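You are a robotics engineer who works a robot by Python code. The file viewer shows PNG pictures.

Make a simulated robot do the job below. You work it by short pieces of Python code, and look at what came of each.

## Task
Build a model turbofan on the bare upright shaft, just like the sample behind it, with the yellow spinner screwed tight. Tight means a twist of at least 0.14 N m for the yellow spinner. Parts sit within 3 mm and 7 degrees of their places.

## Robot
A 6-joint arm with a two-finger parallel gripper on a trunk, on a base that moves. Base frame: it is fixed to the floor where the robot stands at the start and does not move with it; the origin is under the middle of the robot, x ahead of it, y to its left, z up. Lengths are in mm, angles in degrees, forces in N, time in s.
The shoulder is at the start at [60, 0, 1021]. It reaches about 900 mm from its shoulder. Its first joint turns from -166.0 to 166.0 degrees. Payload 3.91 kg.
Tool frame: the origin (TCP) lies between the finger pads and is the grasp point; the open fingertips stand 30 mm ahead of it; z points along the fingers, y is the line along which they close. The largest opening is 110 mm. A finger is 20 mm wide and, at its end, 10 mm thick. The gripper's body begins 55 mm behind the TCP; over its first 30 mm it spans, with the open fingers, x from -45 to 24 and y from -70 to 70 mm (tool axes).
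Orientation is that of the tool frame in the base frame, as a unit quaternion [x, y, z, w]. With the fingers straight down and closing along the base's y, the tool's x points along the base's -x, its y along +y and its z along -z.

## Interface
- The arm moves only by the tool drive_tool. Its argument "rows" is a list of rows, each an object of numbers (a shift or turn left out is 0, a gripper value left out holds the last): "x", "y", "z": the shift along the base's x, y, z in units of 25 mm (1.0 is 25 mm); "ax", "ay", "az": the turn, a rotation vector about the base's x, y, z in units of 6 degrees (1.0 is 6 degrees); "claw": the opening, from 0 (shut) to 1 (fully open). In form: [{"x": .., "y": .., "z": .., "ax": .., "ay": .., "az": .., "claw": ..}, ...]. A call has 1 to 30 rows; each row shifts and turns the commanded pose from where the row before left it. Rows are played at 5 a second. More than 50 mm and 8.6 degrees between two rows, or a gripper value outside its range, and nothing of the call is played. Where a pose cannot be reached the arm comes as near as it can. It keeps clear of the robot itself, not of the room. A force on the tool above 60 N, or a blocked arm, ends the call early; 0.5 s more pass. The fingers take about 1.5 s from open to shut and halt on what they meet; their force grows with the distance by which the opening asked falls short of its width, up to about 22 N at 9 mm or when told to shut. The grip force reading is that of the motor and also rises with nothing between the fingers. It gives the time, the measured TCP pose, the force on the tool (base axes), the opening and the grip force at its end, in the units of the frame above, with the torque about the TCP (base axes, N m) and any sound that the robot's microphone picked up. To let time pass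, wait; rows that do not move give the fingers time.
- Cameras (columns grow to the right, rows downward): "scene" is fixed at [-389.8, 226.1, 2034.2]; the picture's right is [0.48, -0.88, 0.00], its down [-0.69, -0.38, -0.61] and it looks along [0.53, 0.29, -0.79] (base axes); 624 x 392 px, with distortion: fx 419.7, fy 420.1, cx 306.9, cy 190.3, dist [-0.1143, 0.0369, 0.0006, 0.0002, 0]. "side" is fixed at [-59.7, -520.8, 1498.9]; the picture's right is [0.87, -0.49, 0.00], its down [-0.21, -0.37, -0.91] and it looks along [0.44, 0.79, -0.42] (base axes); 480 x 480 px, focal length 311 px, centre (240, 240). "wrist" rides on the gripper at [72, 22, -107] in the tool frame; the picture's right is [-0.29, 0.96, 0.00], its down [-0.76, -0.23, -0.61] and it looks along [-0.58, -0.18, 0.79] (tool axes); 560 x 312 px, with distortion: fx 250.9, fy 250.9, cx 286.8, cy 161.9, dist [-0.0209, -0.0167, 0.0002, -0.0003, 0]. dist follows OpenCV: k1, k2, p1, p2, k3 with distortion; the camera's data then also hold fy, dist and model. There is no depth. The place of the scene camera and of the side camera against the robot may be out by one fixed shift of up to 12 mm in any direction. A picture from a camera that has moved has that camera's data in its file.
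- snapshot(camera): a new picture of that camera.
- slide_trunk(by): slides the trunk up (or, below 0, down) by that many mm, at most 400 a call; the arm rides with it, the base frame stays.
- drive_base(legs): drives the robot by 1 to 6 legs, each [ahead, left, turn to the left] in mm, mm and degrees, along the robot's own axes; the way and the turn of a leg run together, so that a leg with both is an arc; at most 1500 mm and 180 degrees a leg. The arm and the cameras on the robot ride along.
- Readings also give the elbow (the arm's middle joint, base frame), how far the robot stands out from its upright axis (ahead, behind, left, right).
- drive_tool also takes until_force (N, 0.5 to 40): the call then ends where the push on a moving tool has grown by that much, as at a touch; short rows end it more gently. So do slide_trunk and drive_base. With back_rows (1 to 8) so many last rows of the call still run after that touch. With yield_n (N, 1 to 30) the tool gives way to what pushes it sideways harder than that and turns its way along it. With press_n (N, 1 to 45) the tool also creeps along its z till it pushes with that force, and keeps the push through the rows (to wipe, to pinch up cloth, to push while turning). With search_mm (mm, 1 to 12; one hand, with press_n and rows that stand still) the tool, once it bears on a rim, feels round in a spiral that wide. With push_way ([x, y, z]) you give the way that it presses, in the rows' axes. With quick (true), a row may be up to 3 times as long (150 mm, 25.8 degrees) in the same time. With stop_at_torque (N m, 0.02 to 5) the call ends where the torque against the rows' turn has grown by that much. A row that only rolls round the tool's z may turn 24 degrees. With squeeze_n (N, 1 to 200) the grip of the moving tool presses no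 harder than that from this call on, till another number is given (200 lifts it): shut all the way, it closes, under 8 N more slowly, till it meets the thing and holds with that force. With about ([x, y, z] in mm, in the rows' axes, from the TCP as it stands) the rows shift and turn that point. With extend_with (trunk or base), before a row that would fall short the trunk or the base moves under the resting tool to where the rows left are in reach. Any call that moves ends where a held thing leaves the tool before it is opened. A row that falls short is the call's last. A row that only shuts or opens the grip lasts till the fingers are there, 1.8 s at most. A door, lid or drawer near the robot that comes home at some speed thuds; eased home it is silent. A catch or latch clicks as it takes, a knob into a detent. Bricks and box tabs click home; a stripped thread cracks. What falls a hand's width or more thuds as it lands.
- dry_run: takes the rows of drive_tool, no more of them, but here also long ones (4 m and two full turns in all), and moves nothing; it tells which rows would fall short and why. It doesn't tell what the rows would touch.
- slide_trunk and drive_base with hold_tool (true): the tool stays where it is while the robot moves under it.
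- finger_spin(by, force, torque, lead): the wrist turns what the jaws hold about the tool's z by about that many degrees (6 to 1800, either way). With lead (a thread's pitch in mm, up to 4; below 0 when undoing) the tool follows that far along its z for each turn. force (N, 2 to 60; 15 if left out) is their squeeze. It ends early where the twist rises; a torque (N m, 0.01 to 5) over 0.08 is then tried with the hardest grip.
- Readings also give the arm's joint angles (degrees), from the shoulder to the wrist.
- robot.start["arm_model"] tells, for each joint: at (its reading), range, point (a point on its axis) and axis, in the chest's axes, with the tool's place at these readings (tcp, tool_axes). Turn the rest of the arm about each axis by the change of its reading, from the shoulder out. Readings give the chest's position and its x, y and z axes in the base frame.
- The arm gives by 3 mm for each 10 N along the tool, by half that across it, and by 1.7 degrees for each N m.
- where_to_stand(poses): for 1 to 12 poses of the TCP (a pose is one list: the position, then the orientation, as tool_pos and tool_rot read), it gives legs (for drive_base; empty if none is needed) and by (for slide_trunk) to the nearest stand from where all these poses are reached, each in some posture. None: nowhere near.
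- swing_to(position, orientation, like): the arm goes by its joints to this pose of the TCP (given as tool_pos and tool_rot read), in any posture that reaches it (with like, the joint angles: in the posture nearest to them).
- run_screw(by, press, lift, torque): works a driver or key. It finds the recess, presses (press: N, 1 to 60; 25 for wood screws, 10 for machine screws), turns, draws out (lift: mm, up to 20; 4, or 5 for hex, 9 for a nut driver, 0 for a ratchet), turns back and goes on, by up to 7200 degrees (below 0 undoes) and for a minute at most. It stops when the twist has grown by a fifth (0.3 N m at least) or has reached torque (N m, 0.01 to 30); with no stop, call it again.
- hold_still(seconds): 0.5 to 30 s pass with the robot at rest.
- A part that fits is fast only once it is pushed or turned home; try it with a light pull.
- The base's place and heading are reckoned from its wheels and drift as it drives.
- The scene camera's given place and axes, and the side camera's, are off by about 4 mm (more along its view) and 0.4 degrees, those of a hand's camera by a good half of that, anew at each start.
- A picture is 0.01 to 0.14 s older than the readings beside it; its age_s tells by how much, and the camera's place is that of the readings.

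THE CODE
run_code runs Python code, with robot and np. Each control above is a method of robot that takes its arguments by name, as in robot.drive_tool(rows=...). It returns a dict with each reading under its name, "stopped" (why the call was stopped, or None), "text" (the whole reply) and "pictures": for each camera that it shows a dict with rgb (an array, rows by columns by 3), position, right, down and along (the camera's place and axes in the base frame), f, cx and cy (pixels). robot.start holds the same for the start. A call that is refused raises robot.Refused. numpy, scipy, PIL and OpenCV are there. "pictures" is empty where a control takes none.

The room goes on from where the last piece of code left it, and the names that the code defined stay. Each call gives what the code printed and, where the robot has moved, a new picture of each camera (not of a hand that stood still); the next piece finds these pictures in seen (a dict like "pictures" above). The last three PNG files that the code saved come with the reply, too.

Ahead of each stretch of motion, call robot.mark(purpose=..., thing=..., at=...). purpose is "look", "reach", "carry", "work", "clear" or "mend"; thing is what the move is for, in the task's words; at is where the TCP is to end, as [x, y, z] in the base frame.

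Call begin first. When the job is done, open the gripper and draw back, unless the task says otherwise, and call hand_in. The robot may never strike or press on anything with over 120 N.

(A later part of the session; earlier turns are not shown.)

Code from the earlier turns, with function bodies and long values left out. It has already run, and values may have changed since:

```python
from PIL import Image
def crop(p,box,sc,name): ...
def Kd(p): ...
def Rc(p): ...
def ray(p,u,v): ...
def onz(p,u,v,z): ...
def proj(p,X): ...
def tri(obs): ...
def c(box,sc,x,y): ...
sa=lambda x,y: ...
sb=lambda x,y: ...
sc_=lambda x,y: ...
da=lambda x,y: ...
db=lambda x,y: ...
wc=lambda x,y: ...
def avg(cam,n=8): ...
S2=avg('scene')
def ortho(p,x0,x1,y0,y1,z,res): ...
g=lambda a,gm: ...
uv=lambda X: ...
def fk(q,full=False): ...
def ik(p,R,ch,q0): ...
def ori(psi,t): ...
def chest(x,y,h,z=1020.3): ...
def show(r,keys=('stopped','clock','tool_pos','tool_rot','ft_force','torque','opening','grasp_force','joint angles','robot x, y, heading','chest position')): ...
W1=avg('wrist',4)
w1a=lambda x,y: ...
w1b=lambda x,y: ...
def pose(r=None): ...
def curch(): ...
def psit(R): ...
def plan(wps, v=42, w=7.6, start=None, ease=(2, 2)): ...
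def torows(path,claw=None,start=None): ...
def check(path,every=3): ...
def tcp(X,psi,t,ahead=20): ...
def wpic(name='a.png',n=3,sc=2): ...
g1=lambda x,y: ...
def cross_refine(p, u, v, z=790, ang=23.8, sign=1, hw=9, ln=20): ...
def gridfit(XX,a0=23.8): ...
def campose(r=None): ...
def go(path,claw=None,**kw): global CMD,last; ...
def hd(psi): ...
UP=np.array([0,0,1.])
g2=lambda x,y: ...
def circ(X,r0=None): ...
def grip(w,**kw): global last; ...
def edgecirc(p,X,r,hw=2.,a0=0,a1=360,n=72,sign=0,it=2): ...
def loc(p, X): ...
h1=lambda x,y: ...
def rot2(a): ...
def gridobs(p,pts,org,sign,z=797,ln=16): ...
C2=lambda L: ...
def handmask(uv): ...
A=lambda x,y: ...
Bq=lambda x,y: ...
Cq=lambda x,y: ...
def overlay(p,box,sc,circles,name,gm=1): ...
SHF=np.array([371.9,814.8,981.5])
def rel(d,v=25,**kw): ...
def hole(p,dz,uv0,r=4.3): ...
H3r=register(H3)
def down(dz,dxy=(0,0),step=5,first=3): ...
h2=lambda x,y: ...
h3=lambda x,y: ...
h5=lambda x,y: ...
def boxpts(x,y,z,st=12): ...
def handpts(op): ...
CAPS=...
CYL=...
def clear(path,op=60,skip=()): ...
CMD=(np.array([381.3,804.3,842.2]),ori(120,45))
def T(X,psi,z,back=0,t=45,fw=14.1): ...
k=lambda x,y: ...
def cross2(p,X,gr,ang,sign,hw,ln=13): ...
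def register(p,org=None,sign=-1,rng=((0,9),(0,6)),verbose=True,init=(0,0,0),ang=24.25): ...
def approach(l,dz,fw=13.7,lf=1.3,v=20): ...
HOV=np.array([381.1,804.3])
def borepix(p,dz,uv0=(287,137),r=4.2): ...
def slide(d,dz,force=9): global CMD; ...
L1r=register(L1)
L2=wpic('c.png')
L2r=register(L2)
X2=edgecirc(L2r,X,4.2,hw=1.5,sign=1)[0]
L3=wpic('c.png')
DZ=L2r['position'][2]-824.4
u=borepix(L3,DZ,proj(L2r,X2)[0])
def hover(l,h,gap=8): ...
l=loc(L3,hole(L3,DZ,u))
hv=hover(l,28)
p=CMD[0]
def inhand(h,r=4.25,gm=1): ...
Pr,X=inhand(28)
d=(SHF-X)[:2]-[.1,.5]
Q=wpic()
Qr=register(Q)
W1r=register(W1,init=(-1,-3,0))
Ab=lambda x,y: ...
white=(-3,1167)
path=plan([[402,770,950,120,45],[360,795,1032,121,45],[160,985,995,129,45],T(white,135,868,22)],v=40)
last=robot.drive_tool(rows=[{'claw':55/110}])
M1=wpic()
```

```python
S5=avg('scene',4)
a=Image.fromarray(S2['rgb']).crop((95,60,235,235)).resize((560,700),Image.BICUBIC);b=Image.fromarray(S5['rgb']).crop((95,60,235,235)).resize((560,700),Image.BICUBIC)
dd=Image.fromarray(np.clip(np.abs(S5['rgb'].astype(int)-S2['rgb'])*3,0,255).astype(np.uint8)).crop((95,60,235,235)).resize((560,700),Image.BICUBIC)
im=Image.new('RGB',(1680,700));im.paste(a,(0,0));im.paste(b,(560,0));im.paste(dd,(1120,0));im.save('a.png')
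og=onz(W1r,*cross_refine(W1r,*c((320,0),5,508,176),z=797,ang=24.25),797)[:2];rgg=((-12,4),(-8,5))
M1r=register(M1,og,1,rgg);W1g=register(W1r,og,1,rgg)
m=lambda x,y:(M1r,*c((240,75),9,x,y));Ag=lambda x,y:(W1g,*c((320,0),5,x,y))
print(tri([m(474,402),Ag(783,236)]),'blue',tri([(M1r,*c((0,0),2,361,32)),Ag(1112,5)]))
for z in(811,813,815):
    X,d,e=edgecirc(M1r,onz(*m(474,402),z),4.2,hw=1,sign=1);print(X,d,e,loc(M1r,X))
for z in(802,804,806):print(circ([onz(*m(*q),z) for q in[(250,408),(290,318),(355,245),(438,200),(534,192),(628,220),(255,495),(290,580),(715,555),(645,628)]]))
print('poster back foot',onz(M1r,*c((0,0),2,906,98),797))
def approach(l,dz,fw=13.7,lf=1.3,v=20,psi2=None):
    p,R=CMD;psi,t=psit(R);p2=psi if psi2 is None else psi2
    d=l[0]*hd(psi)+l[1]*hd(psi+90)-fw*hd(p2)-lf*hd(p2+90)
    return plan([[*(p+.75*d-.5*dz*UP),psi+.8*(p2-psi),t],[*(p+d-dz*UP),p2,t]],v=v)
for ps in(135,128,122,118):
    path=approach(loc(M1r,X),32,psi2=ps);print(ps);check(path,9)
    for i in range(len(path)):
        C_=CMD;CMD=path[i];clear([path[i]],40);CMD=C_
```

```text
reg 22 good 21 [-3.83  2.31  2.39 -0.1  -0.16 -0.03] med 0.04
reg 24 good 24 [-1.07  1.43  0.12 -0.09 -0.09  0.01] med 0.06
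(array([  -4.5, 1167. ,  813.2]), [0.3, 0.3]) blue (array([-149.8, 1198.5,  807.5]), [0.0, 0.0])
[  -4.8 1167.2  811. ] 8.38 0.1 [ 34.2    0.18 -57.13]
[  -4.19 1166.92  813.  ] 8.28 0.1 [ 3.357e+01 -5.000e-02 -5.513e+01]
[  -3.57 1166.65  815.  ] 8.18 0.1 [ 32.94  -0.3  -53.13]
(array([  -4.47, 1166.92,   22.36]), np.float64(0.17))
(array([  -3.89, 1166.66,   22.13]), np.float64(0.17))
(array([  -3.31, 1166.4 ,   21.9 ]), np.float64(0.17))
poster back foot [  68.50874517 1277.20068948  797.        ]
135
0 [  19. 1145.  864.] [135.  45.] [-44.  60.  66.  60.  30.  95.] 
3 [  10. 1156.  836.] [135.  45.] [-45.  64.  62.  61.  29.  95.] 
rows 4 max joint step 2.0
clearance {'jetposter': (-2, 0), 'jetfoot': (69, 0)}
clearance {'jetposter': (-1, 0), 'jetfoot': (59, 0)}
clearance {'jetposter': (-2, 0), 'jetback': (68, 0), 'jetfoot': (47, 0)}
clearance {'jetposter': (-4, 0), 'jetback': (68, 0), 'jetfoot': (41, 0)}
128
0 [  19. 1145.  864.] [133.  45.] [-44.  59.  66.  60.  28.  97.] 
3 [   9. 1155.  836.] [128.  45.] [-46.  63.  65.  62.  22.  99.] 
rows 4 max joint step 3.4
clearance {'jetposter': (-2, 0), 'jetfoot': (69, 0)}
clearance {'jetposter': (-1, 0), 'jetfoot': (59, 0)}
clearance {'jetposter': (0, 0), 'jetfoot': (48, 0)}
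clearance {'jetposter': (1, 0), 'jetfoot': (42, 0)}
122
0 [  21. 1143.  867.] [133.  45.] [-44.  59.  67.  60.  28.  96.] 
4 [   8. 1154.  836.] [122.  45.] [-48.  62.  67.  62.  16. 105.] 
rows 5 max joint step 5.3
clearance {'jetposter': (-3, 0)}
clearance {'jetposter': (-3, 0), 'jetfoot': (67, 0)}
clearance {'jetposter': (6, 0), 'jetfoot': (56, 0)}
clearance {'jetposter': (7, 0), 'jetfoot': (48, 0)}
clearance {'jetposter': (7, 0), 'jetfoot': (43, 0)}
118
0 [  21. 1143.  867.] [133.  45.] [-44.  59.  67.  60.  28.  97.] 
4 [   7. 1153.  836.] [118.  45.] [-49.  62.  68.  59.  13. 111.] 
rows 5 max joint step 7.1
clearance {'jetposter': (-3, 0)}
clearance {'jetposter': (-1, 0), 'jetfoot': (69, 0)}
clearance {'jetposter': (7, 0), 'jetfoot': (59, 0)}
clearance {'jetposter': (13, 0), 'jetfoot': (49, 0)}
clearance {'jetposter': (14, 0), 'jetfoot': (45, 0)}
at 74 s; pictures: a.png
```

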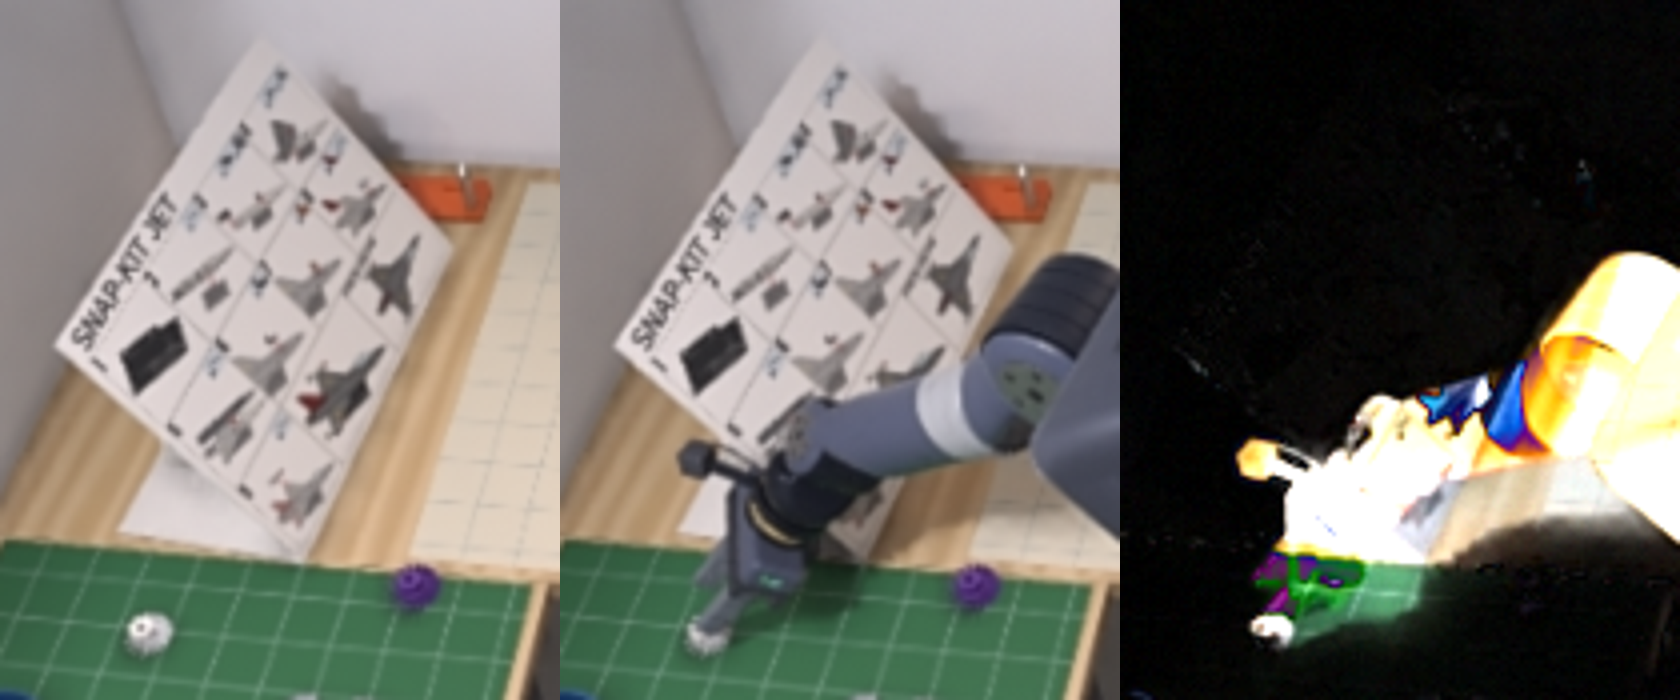

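```python
Xw=np.array([-4.25,1166.95,813.2]);l=loc(M1r,Xw)
end=approach(l,31.3,psi2=119)[-1][0];p=CMD[0]
path=plan([[*(p+.7*(end-p)*[1,1,0]+4*hd(215)-6*UP),122,45],[*end,119,45]],v=16,w=5)
for q in path:
    C_=CMD;CMD=q;clear([q],40);CMD=C_
go(path,until_force=5)
M2=wpic('c.png');M2r=register(M2,og,1,rgg);X2=edgecirc(M2r,Xw,4.2,hw=1.5,sign=1)[0];l=loc(M2r,X2);print(X2,l)
assert abs(l[0]-13.7)<2 and abs(l[1]-1.3)<2.2 and l[2]>-25
grip(0);M3=wpic('a.png');DZ=M2r['position'][2]-813.2;u=borepix(M3,DZ,proj(M2r,X2)[0]);print(DZ,u)
```

```text
clearance {'jetposter': (-4, 0)}
clearance {'jetposter': (-1, 0)}
clearance {'jetposter': (6, 0)}
clearance {'jetposter': (12, 0), 'jetfoot': (69, 0)}
clearance {'jetposter': (13, 0), 'jetfoot': (58, 0)}
clearance {'jetposter': (13, 0), 'jetfoot': (49, 0)}
clearance {'jetposter': (12, 0), 'jetfoot': (45, 0)}
{'stopped': None, 'clock': 76.8, 'tool_pos': [6.3, 1152.9, 836.6], 'ft_force': [0.3, -0.1, -0.4], 'torque': [0.0, 0.0, 0.02], 'opening': 40.0, 'grasp_force': 0.1, 'joint angles': [-48.7, 61.7, 0.0, 67.9, 62.0, 13.5, 106.9]}
  err [-0.2 -1.  -0.1] cam [ 1.2 -1.4 -2.2] [ 0.03  0.19 -0.12] []
reg 19 good 19 [-4.21  1.92  3.58 -0.13 -0.11  0.02] med 0.02
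[  -4.1  1166.74  813.2 ] [ 15.16   0.64 -24.8 ]
{'stopped': None, 'clock': 77.6, 'tool_pos': [6.4, 1153.1, 836.6], 'ft_force': [-0.4, -0.3, -0.1], 'torque': [-0.01, -0.01, -0.01], 'opening': 18.8, 'grasp_force': 22.5}
bore in hand [ 15.12   1.37 -24.85] 8.44 0.06
151.37889949812518 [287.86084333 135.13211747]
at 78 s; pictures: scene, wrist, side, c.png, a.png
```

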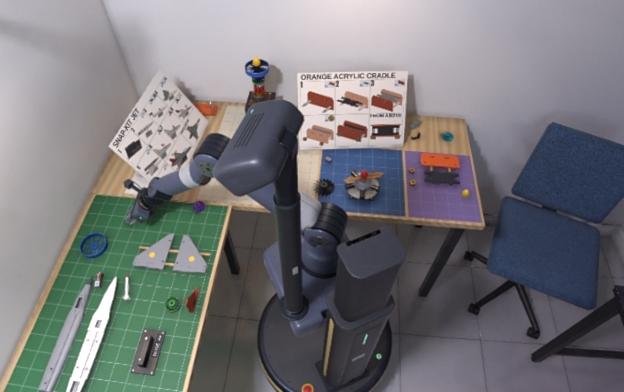

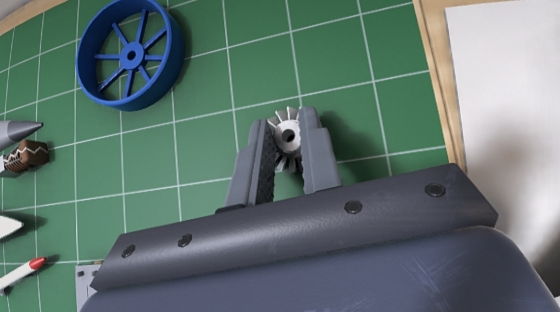

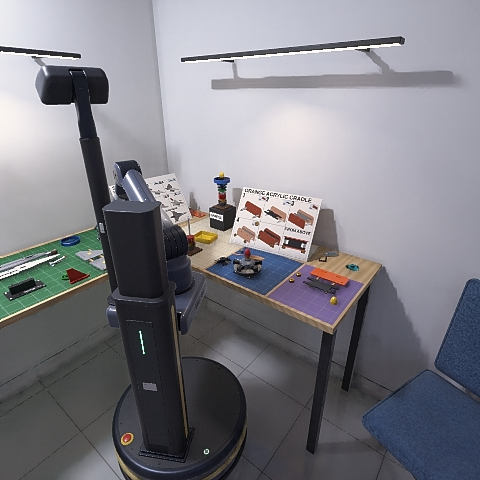

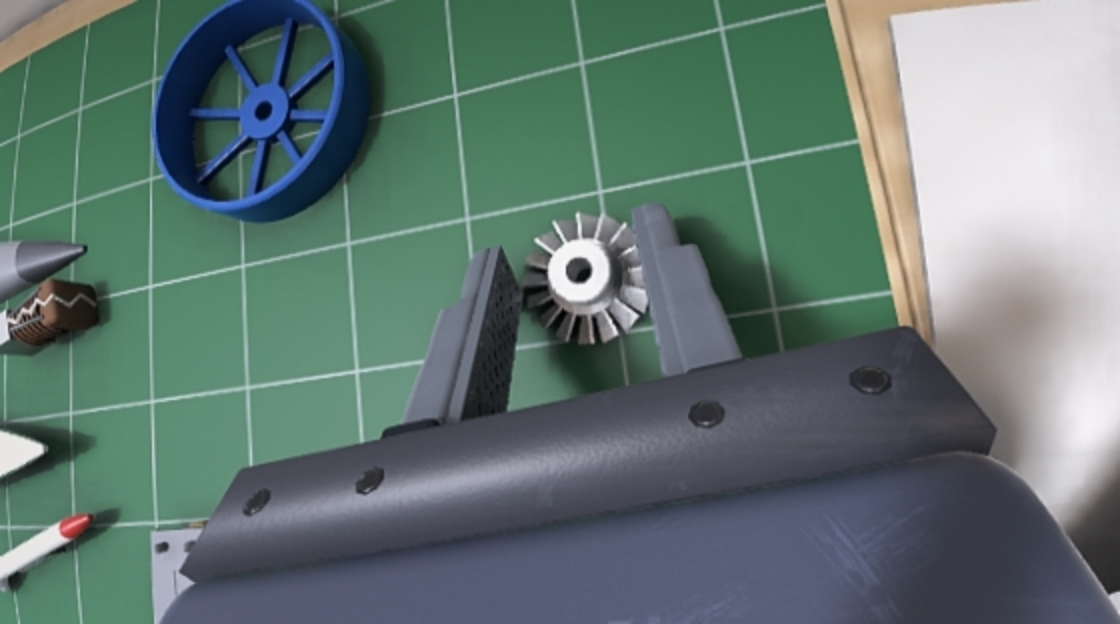

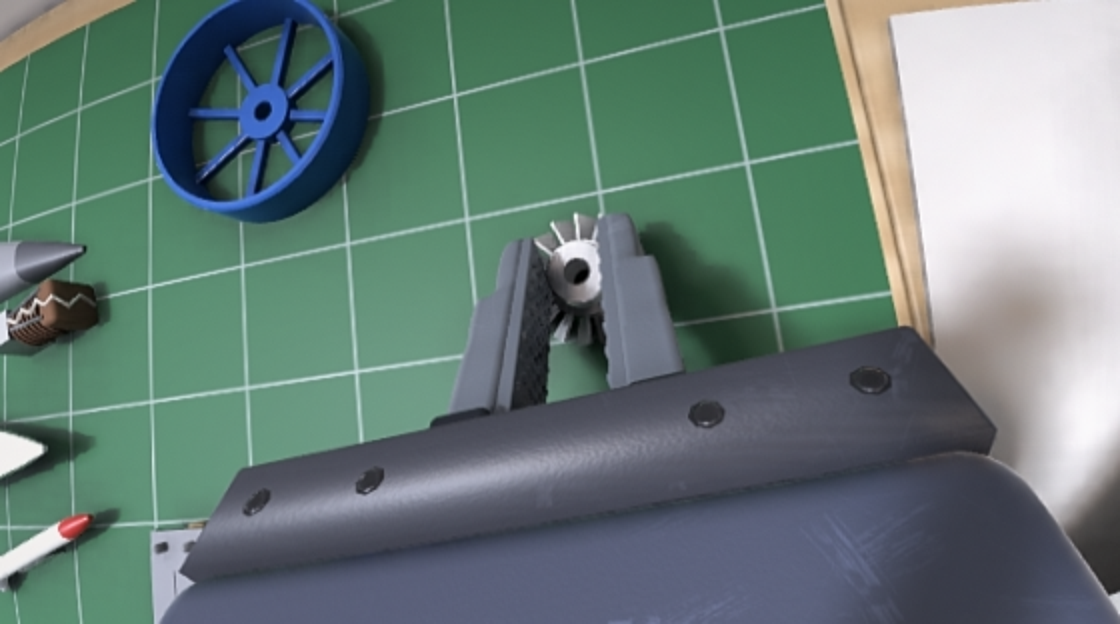

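```python
def clear(path,op=60,skip=()):
    H=handpts(op);res={}
    pp=[CMD]+list(path);full=[]
    for a,b in zip(pp[:-1],pp[1:]):full+=[((a[0]*(3-k)+b[0]*k)/3,b[1]) for k in(1,2,3)]
    for i,(p,R) in enumerate(full):
        Q=p+H@R.T
        for n,(a,b,r) in CAPS.items():
            a=np.array(a,float);d=np.array(b)-a;t=np.clip((Q-a)@d/(d@d),0,1);v=np.linalg.norm(Q-a-t[:,None]*d,axis=1).min()-r
            if v<res.get(n,(1e9,))[0]:res[n]=(round(v),i//3)
        for n,(x,y,r,z) in CYL.items():
            v=np.hypot(np.maximum(np.hypot(Q[:,0]-x,Q[:,1]-y)-r,0),np.maximum(Q[:,2]-z,0)).min()
            if v<res.get(n,(1e9,))[0]:res[n]=(round(v),i//3)
    res={n:v for n,v in res.items() if v[0]<60 and n not in skip};print('clearance',res)
    return min([v[0] for v in res.values()]+[60])
CYL.pop('red',None)
l=loc(M3,hole(M3,DZ,u));hv=hover(l,16.5);p=CMD[0]
path=plan([[-3,1135,885,121,45],[75,1010,995,122,45],[280,855,hv[2]+10,120,45],hv],v=40);check(path,2)
assert clear(path,20)>10
robot.mark(purpose='carry',thing='white compressor disc',at=[382,803,917])
go(path)
Pr,X=inhand(16.5)
```

```text
0 [   3. 1150.  849.] [120.  45.] [-49.  60.  68.  57.  14. 112.] 
2 [  -0. 1121.  905.] [121.  45.] [-50.  51.  75.  51.  16. 118.] 
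4 [  28. 1071.  956.] [122.  45.] [-48.  39.  86.  52.  18. 115.] 
6 [  69. 1017.  992.] [122.  45.] [-43.  28.  97.  55.  21. 109.] 
8 [ 122.  964. 1014.] [122.  45.] [-36.  19. 106.  57.  26. 102.] 
10 [ 182.  918. 1029.] [121.  45.] [-25.  11. 112.  57.  34.  95.] 
12 [ 246.  876. 1038.] [120.  45.] [-11.   7. 114.  56.  45.  87.] 
14 [ 313.  837. 1038.] [120.  45.] [  5.   8. 114.  54.  55.  78.] 
16 [ 370.  808. 1031.] [120.  45.] [ 16.  12. 111.  52.  63.  70.] 
17 [ 382.  803. 1029.] [120.  45.] [ 18.  13. 110.  52.  64.  69.] 
rows 18 max joint step 7.7
clearance {'shaft': (20, 17), 'jetposter': (14, 0), 'jetfoot': (49, 0)}
{'stopped': None, 'clock': 82.3, 'tool_pos': [381.4, 801.7, 1029.6], 'ft_force': [-0.2, 0.1, -0.5], 'torque': [0.0, 0.01, 0.05], 'opening': 18.8, 'grasp_force': 22.4, 'joint angles': [18.0, 12.9, 0.0, 109.8, 51.4, 63.9, 69.0]}
  err [-0.5 -1.5  0.5] cam [-0.3 -1.9 -0.1] [-0.44  0.04  0.05] []
reg 22 good 21 [-1.37  1.43  1.37 -0.1  -0.08 -0.02] med 0.03
bore [ 371.66  814.87 1005.69] to shaft [  0.24  -0.07 -24.19]
at 82 s; pictures: scene, wrist, side, a.png, b.png
```

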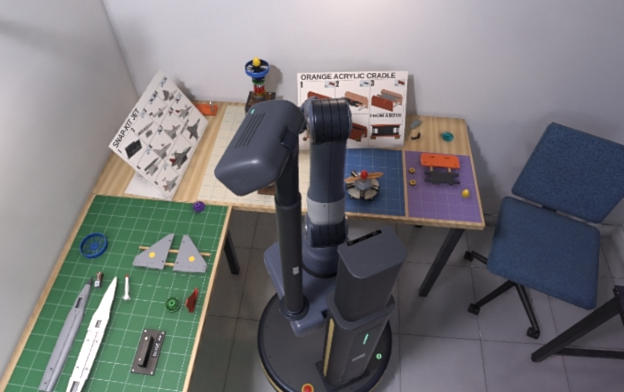

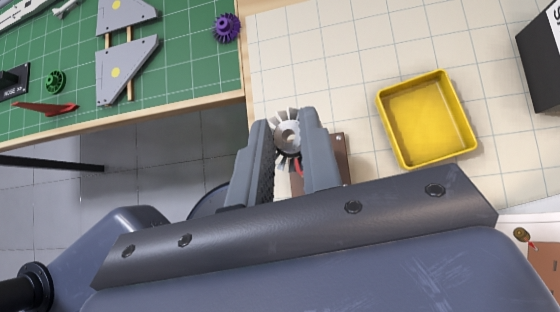

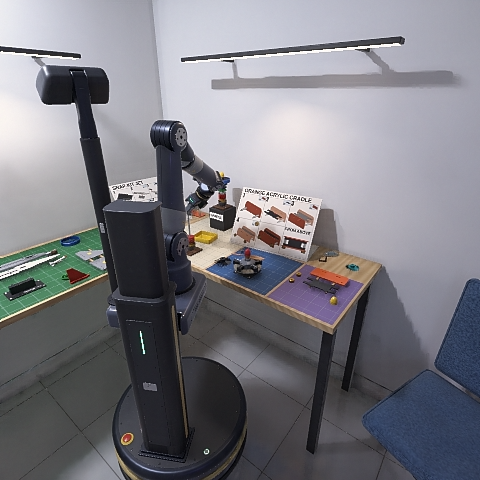

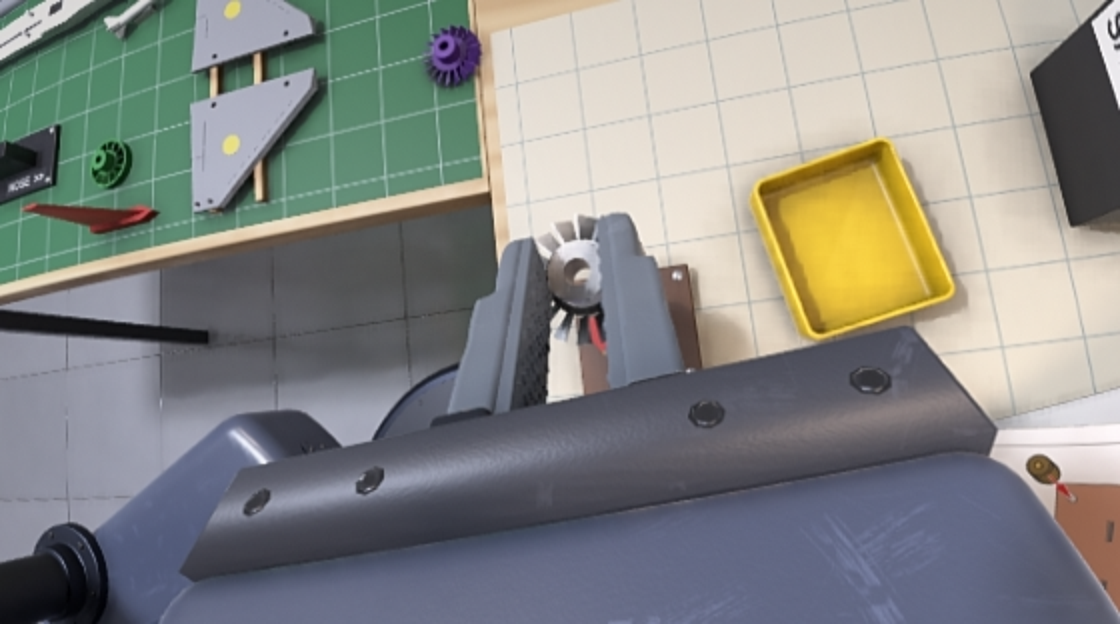

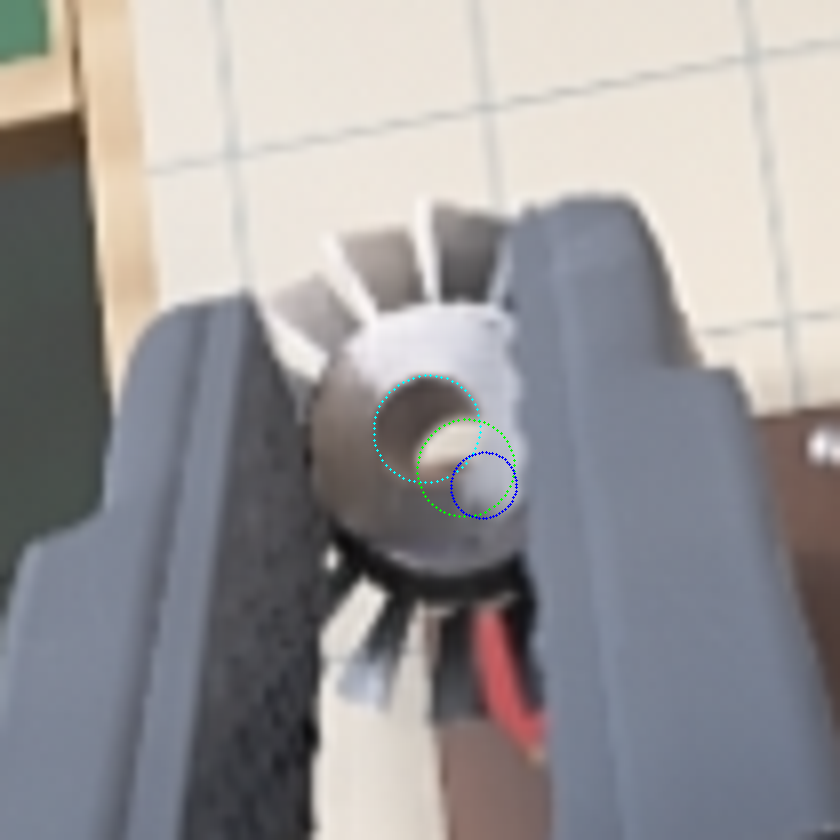

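```python
d=(SHF-X)[:2]-[.1,.45];print(d)
slide(d,X[2]-16.5-876.4+3)
Q=wpic();Qr=register(Q);print(hole(Qr,DZ,u))
CYL['wing']=(-20,870,95,818);CAPS['pylon']=((-285,805,860),(-365,770,860),10)
green=(-162,819)
path=plan([[398,776,965,120,45],[350,795,1032,124,45],[110,860,1000,168,45],T(green,200,868,22)],v=40);check(path,2);print(clear(path,40))
print(robot.dry_run(rows=torows(path))['text'])
```

```text
[ 0.13501415 -0.51814963]
{'stopped': "stopped in row 20: the force on the tool changed by as much as was asked; the commanded pose now lies on the row's line, as far along as the tool got", 'clock': 87.9, 'tool_pos': [383.1, 803.1, 918.3], 'ft_force': [-0.8, -2.0, 2.4], 'torque': [0.02, 0.01, 0.02], 'opening': 18.8, 'grasp_force': 22.2, 'joint angles': [18.2, 28.7, 0.0, 115.7, 62.9, 52.1, 47.5]}
  err [0.7 0.4 5. ] cam [-0.1 -1.   2.9] [-0.44  0.04  0.05] ["stopped in row 20: the force on the tool changed by as much as was asked; the commanded pose now lies on the row's line, as far along as the tool got"]
reg 12 good 12 [-1.6   1.23  2.47 -0.06 -0.17 -0.09] med 0.04
[372.33266457 815.11240522 893.99505407]
0 [388. 795. 926.] [120.  45.] [ 20.  27. 116.  61.  54.  48.] 
2 [393. 778. 986.] [120.  45.] [ 23.  18. 114.  53.  62.  58.] 
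4 [ 339.  799. 1032.] [125.  45.] [ 14.   9. 114.  51.  64.  68.] 
6 [ 264.  826. 1026.] [138.  45.] [  0.  10. 114.  52.  63.  68.] 
8 [ 190.  849. 1015.] [153.  45.] [-14.  14. 111.  52.  63.  65.] 
10 [ 112.  860. 1000.] [168.  45.] [-27.  19. 108.  53.  63.  63.] 
12 [ 37. 859. 975.] [179.  45.] [-39.  25. 105.  54.  61.  61.] 
14 [-33. 853. 937.] [189.  45.] [-49.  33. 101.  56.  58.  57.] 
16 [-98. 841. 892.] [197.  45.] [-58.  42.  97.  59.  55.  53.] 
18 [-128.  831.  868.] [200.  45.] [-62.  47.  94.  61.  54.  51.] 
rows 19 max joint step 7.0
clearance {'shaft': (12, 3), 'fin': (30, 18), 'fin2': (21, 18), 'wing': (39, 17)}
12
every row is in reach
at 88 s; pictures: scene, wrist, side, a.png
```

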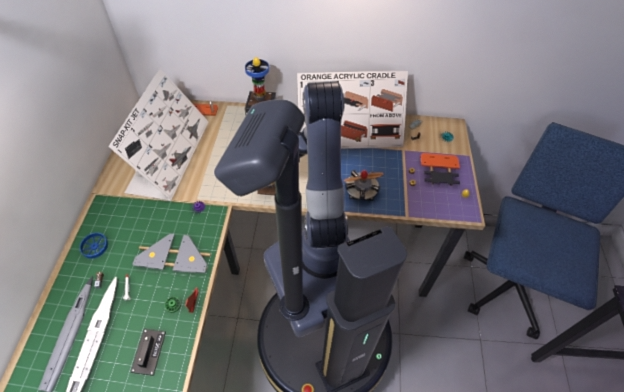

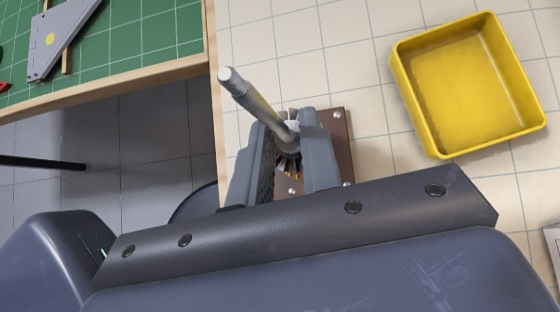

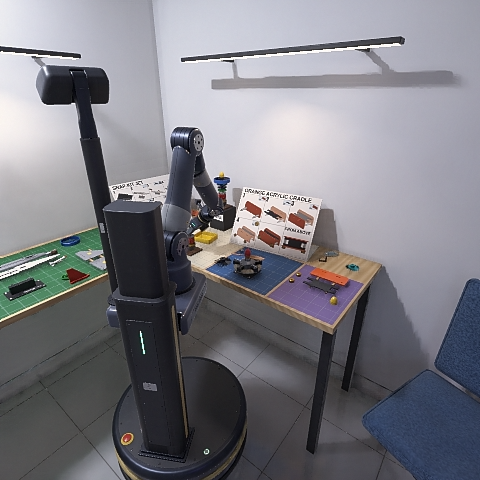

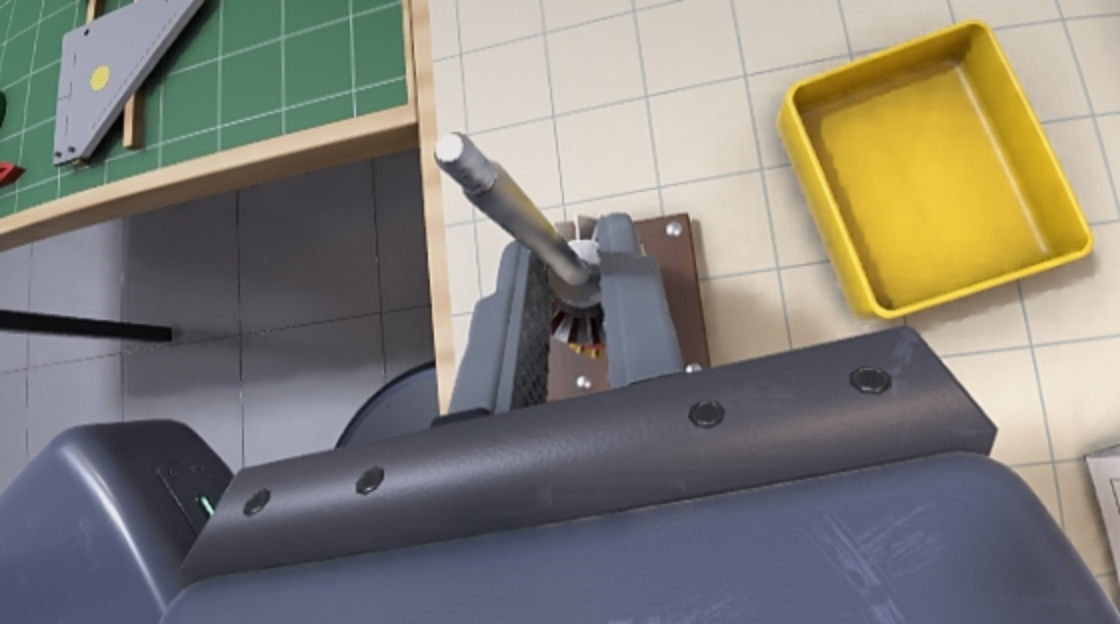

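```python
def release(thing,w):
    global last
    robot.mark(purpose='clear',thing=thing,at=[round(float(v)) for v in CMD[0]])
    last=robot.drive_tool(rows=[{'claw':w/110}]);show(last,('stopped','opening','ft_force'))
path=plan([[398,776,965,120,45],[360,790,1034,123,45],[110,860,1000,168,45],T(green,200,868,22)],v=40)
assert clear(path,34)>8
release('white compressor disc',34)
robot.mark(purpose='reach',thing='green disc',at=[-149,824,835])
go(path,claw=lambda i,n:38 if i>8 else None)
N1=wpic();crop(N1,(240,75,340,175),9,'b.png')
N1r=register(N1,og,1,rgg,init=(-4,2,0))
```

```text
clearance {'shaft': (9, 0), 'fin': (32, 19), 'fin2': (24, 19), 'wing': (38, 18)}
{'stopped': None, 'opening': 33.9, 'ft_force': [0.3, 0.8, 0.7]}
{'stopped': None, 'clock': 93.5, 'tool_pos': [-127.7, 830.1, 868.0], 'ft_force': [0.3, 0.1, -0.2], 'torque': [0.0, 0.02, 0.01], 'opening': 37.6, 'grasp_force': 0.1, 'joint angles': [-62.1, 46.2, 0.0, 94.7, 60.8, 53.6, 51.4]}
  err [ 0.4 -1.2  0. ] cam [-0.4 -0.1  0.1] [-0.16 -0.13  0.03] []
reg 13 good 13 [-0.42 -1.46  1.13  0.05 -0.2   0.07] med 0.1
at 94 s; pictures: scene, wrist, side, a.png, b.png
```

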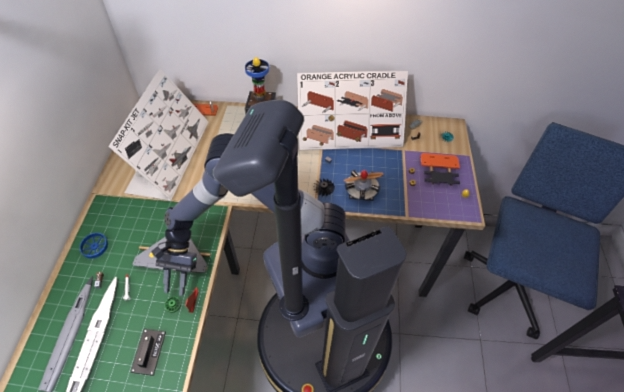

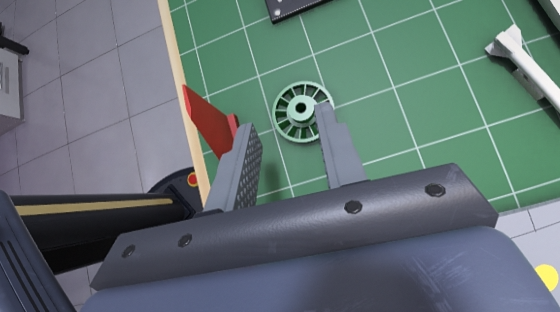

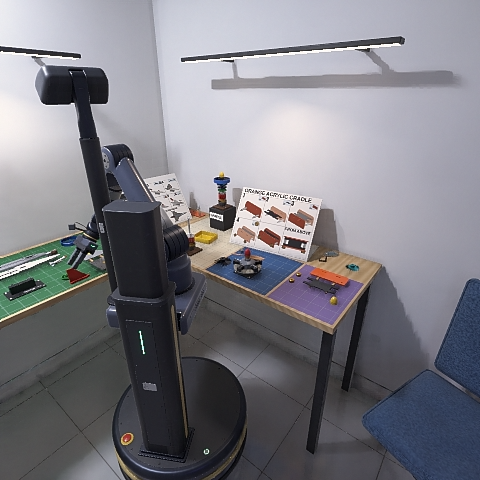

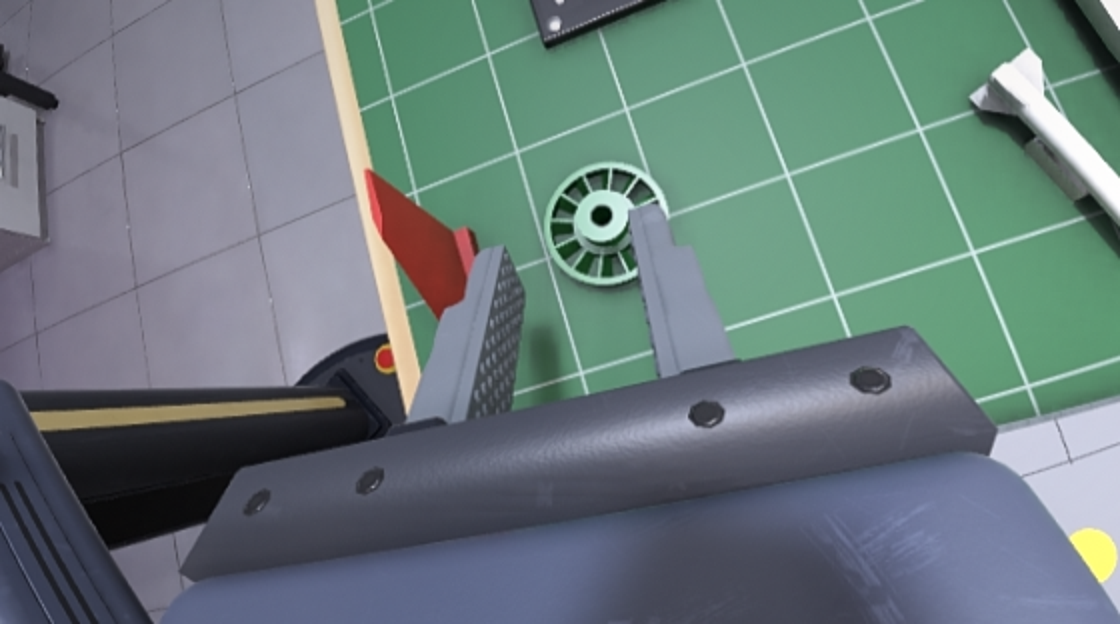

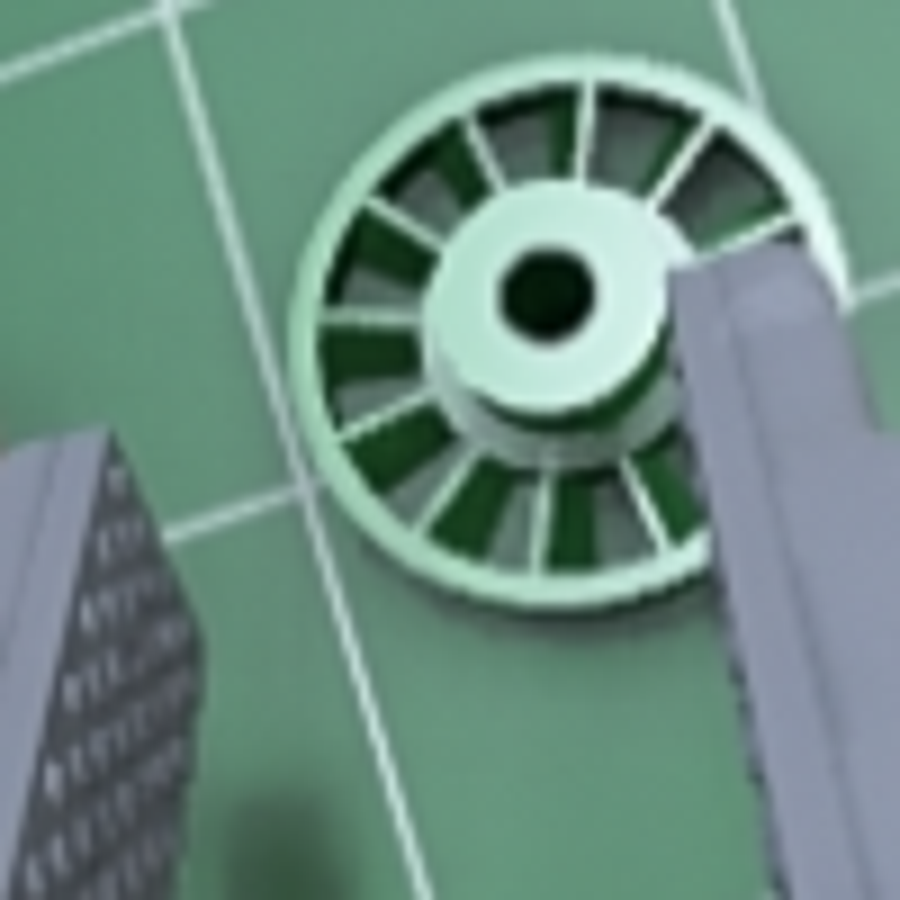

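```python
n_=lambda x,y:(N1r,*c((240,75),9,x,y))
H3g=register(H3r,og,1,rgg)
print(tri([n_(548,296),(H3g,*c((0,0),2,89,162))]))
Xg,dd,e=edgecirc(N1r,onz(*n_(548,296),813.4),4.2,hw=1,sign=1);l=loc(N1r,Xg);print(Xg,dd,e,l)
for z in(802,804,806):print(z,circ([onz(*n_(*q),z) for q in[(590,52),(430,100),(330,215),(290,370),(335,505),(440,585),(560,608),(690,572),(760,115),(835,230)]]))
path=approach(l,-l[2]-23.3);assert clear(path,38)>10
go(path)
def finish_grip(Xp,org,sg,rg_,init=(0,0,0),zmin=-25.3):
    global DZ,u
    P2=wpic('c.png');P2r=register(P2,org,sg,rg_,init=init);X2=edgecirc(P2r,Xp,4.2,hw=1.5,sign=1)[0];l=loc(P2r,X2);print(X2,l)
    assert abs(l[0]-13.7)<2.2 and abs(l[1]-1.3)<2.5 and l[2]>zmin
    grip(0);P3=wpic('a.png');DZ=P2r['position'][2]-Xp[2];u=borepix(P3,DZ,proj(P2r,X2)[0]);print(DZ,u)
    return loc(P3,hole(P3,DZ,u))
l=finish_grip(Xg,og,1,rgg,(-4,1,0))
```

```text
reg 23 good 23 [-1.34  2.23  0.26 -0.15 -0.14 -0.04] med 0.06
(array([-175.1,  823.6,  810.1]), [0.7, 0.7])
[-173.92  824.88  813.4 ] 8.14 0.07 [ 41.46  -7.57 -55.73]
802 (array([-174.62,  824.34,   25.3 ]), np.float64(0.3))
804 (array([-174.03,  824.72,   25.04]), np.float64(0.29))
806 (array([-173.44,  825.11,   24.78]), np.float64(0.29))
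clearance {'fin': (27, 1), 'fin2': (22, 3), 'wing': (25, 4)}
{'stopped': None, 'clock': 94.9, 'tool_pos': [-156.3, 829.4, 836.8], 'ft_force': [0.1, -0.3, 0.0], 'torque': [0.02, 0.01, 0.01], 'opening': 37.6, 'grasp_force': 0.1, 'joint angles': [-65.4, 51.6, 0.0, 91.8, 64.4, 50.7, 49.8]}
  err [ 0.9 -0.8  1.2] cam [ 0.5 -1.3  0. ] [-0.16 -0.13  0.03] []
reg 10 good 10 [-0.51  0.78  2.05 -0.01 -0.25  0.  ] med 0.07
[-174.14  825.05  813.4 ] [ 14.53   0.71 -24.16]
{'stopped': None, 'clock': 95.6, 'tool_pos': [-156.1, 829.2, 836.2], 'ft_force': [-0.2, -1.0, -0.7], 'torque': [0.01, -0.01, -0.01], 'opening': 18.0, 'grasp_force': 21.2}
bore in hand [ 14.55   1.28 -24.21] 8.36 0.05
150.7468830252509 [288.02261577 135.67615638]
at 96 s; pictures: scene, wrist, side, c.png, a.png
```

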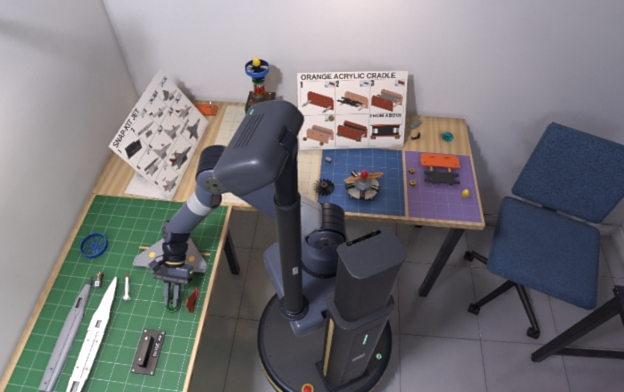

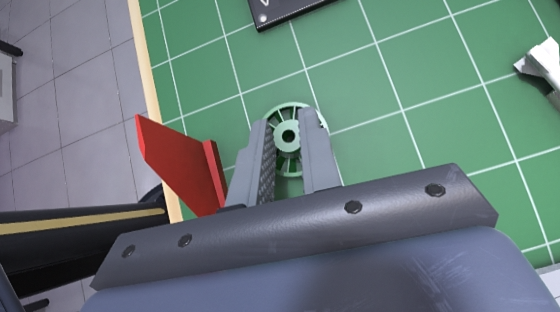

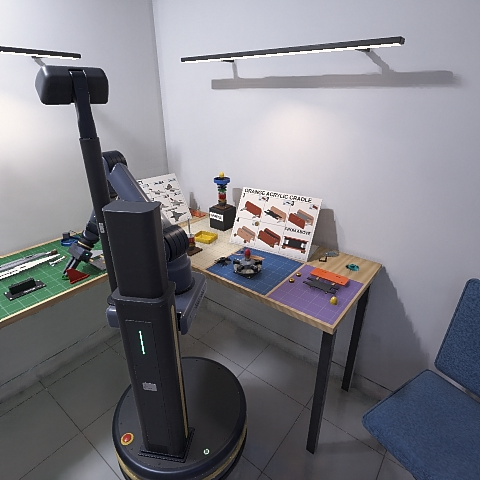

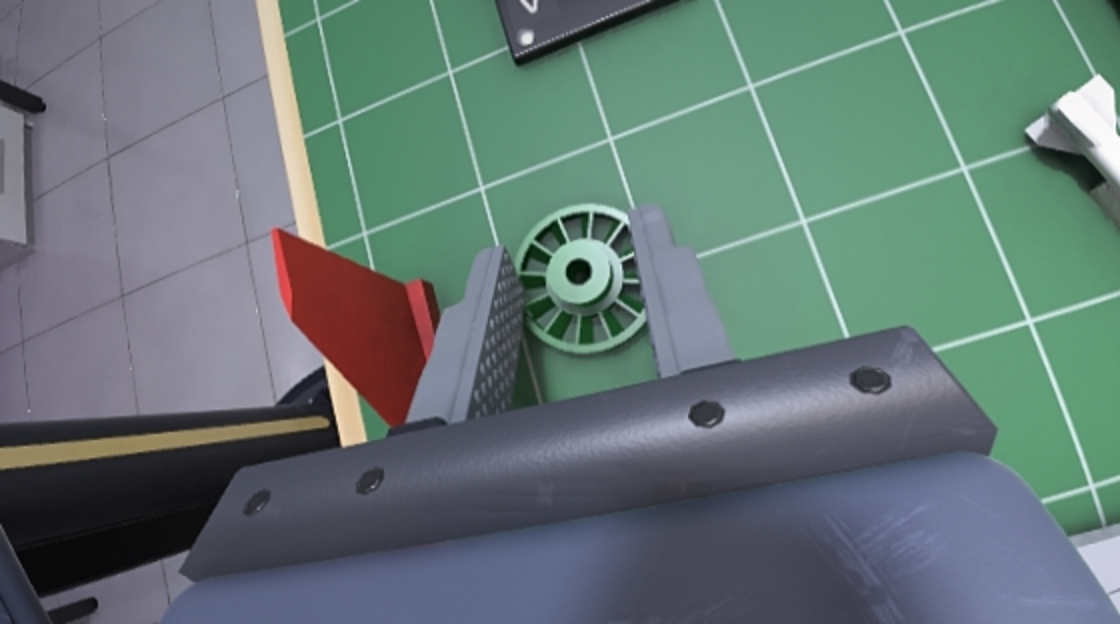

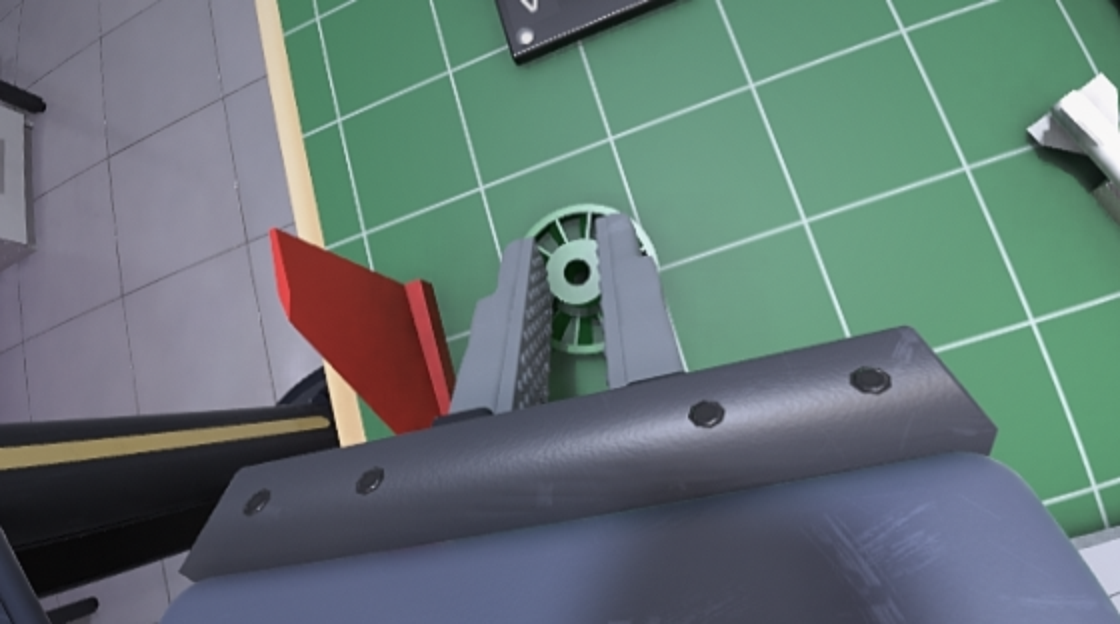

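```python
hv=hover(l,17);p=CMD[0]
path=plan([[p[0]+12,p[1]+5,895,199,45],[60,860,1005,172,45],[300,825,hv[2]+9,131,45],hv],v=40);check(path,4)
assert clear(path,20)>10
robot.mark(purpose='carry',thing='green disc',at=[382,804,934])
go(path)
Pr,X=inhand(17,gm=.7)
```

```text
0 [-156.  831.  849.] [200.  45.] [-65.  50.  92.  63.  51.  51.] 
4 [-74. 848. 957.] [190.  45.] [-55.  32.  99.  56.  58.  63.] 
8 [  74.  860. 1008.] [170.  45.] [-33.  19. 107.  53.  61.  66.] 
12 [ 228.  839. 1034.] [143.  45.] [ -7.  10. 113.  52.  63.  70.] 
16 [ 369.  807. 1031.] [122.  45.] [ 16.  12. 110.  52.  64.  69.] 
17 [ 382.  804. 1029.] [120.  45.] [ 18.  13. 110.  52.  64.  69.] 
rows 18 max joint step 6.7
clearance {'shaft': (20, 17), 'fin': (36, 0), 'fin2': (32, 0), 'wing': (29, 0)}
{'stopped': None, 'clock': 100.3, 'tool_pos': [381.3, 802.4, 1029.3], 'ft_force': [0.1, -0.2, -1.0], 'torque': [0.01, 0.01, -0.02], 'opening': 18.0, 'grasp_force': 22.0, 'joint angles': [17.8, 12.9, 0.0, 109.8, 51.4, 63.6, 69.3]}
  err [-0.2 -1.2  0.3] cam [-1.  -0.6 -0.3] [-0.44 -0.09 -0.11] []
reg 21 good 20 [-0.36  0.59  1.86 -0.11 -0.02 -0.05] med 0.05
bore [ 372.11  815.41 1006.51] to shaft [ -0.21  -0.61 -25.01]
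at 100 s; pictures: scene, wrist, side, a.png, b.png
```

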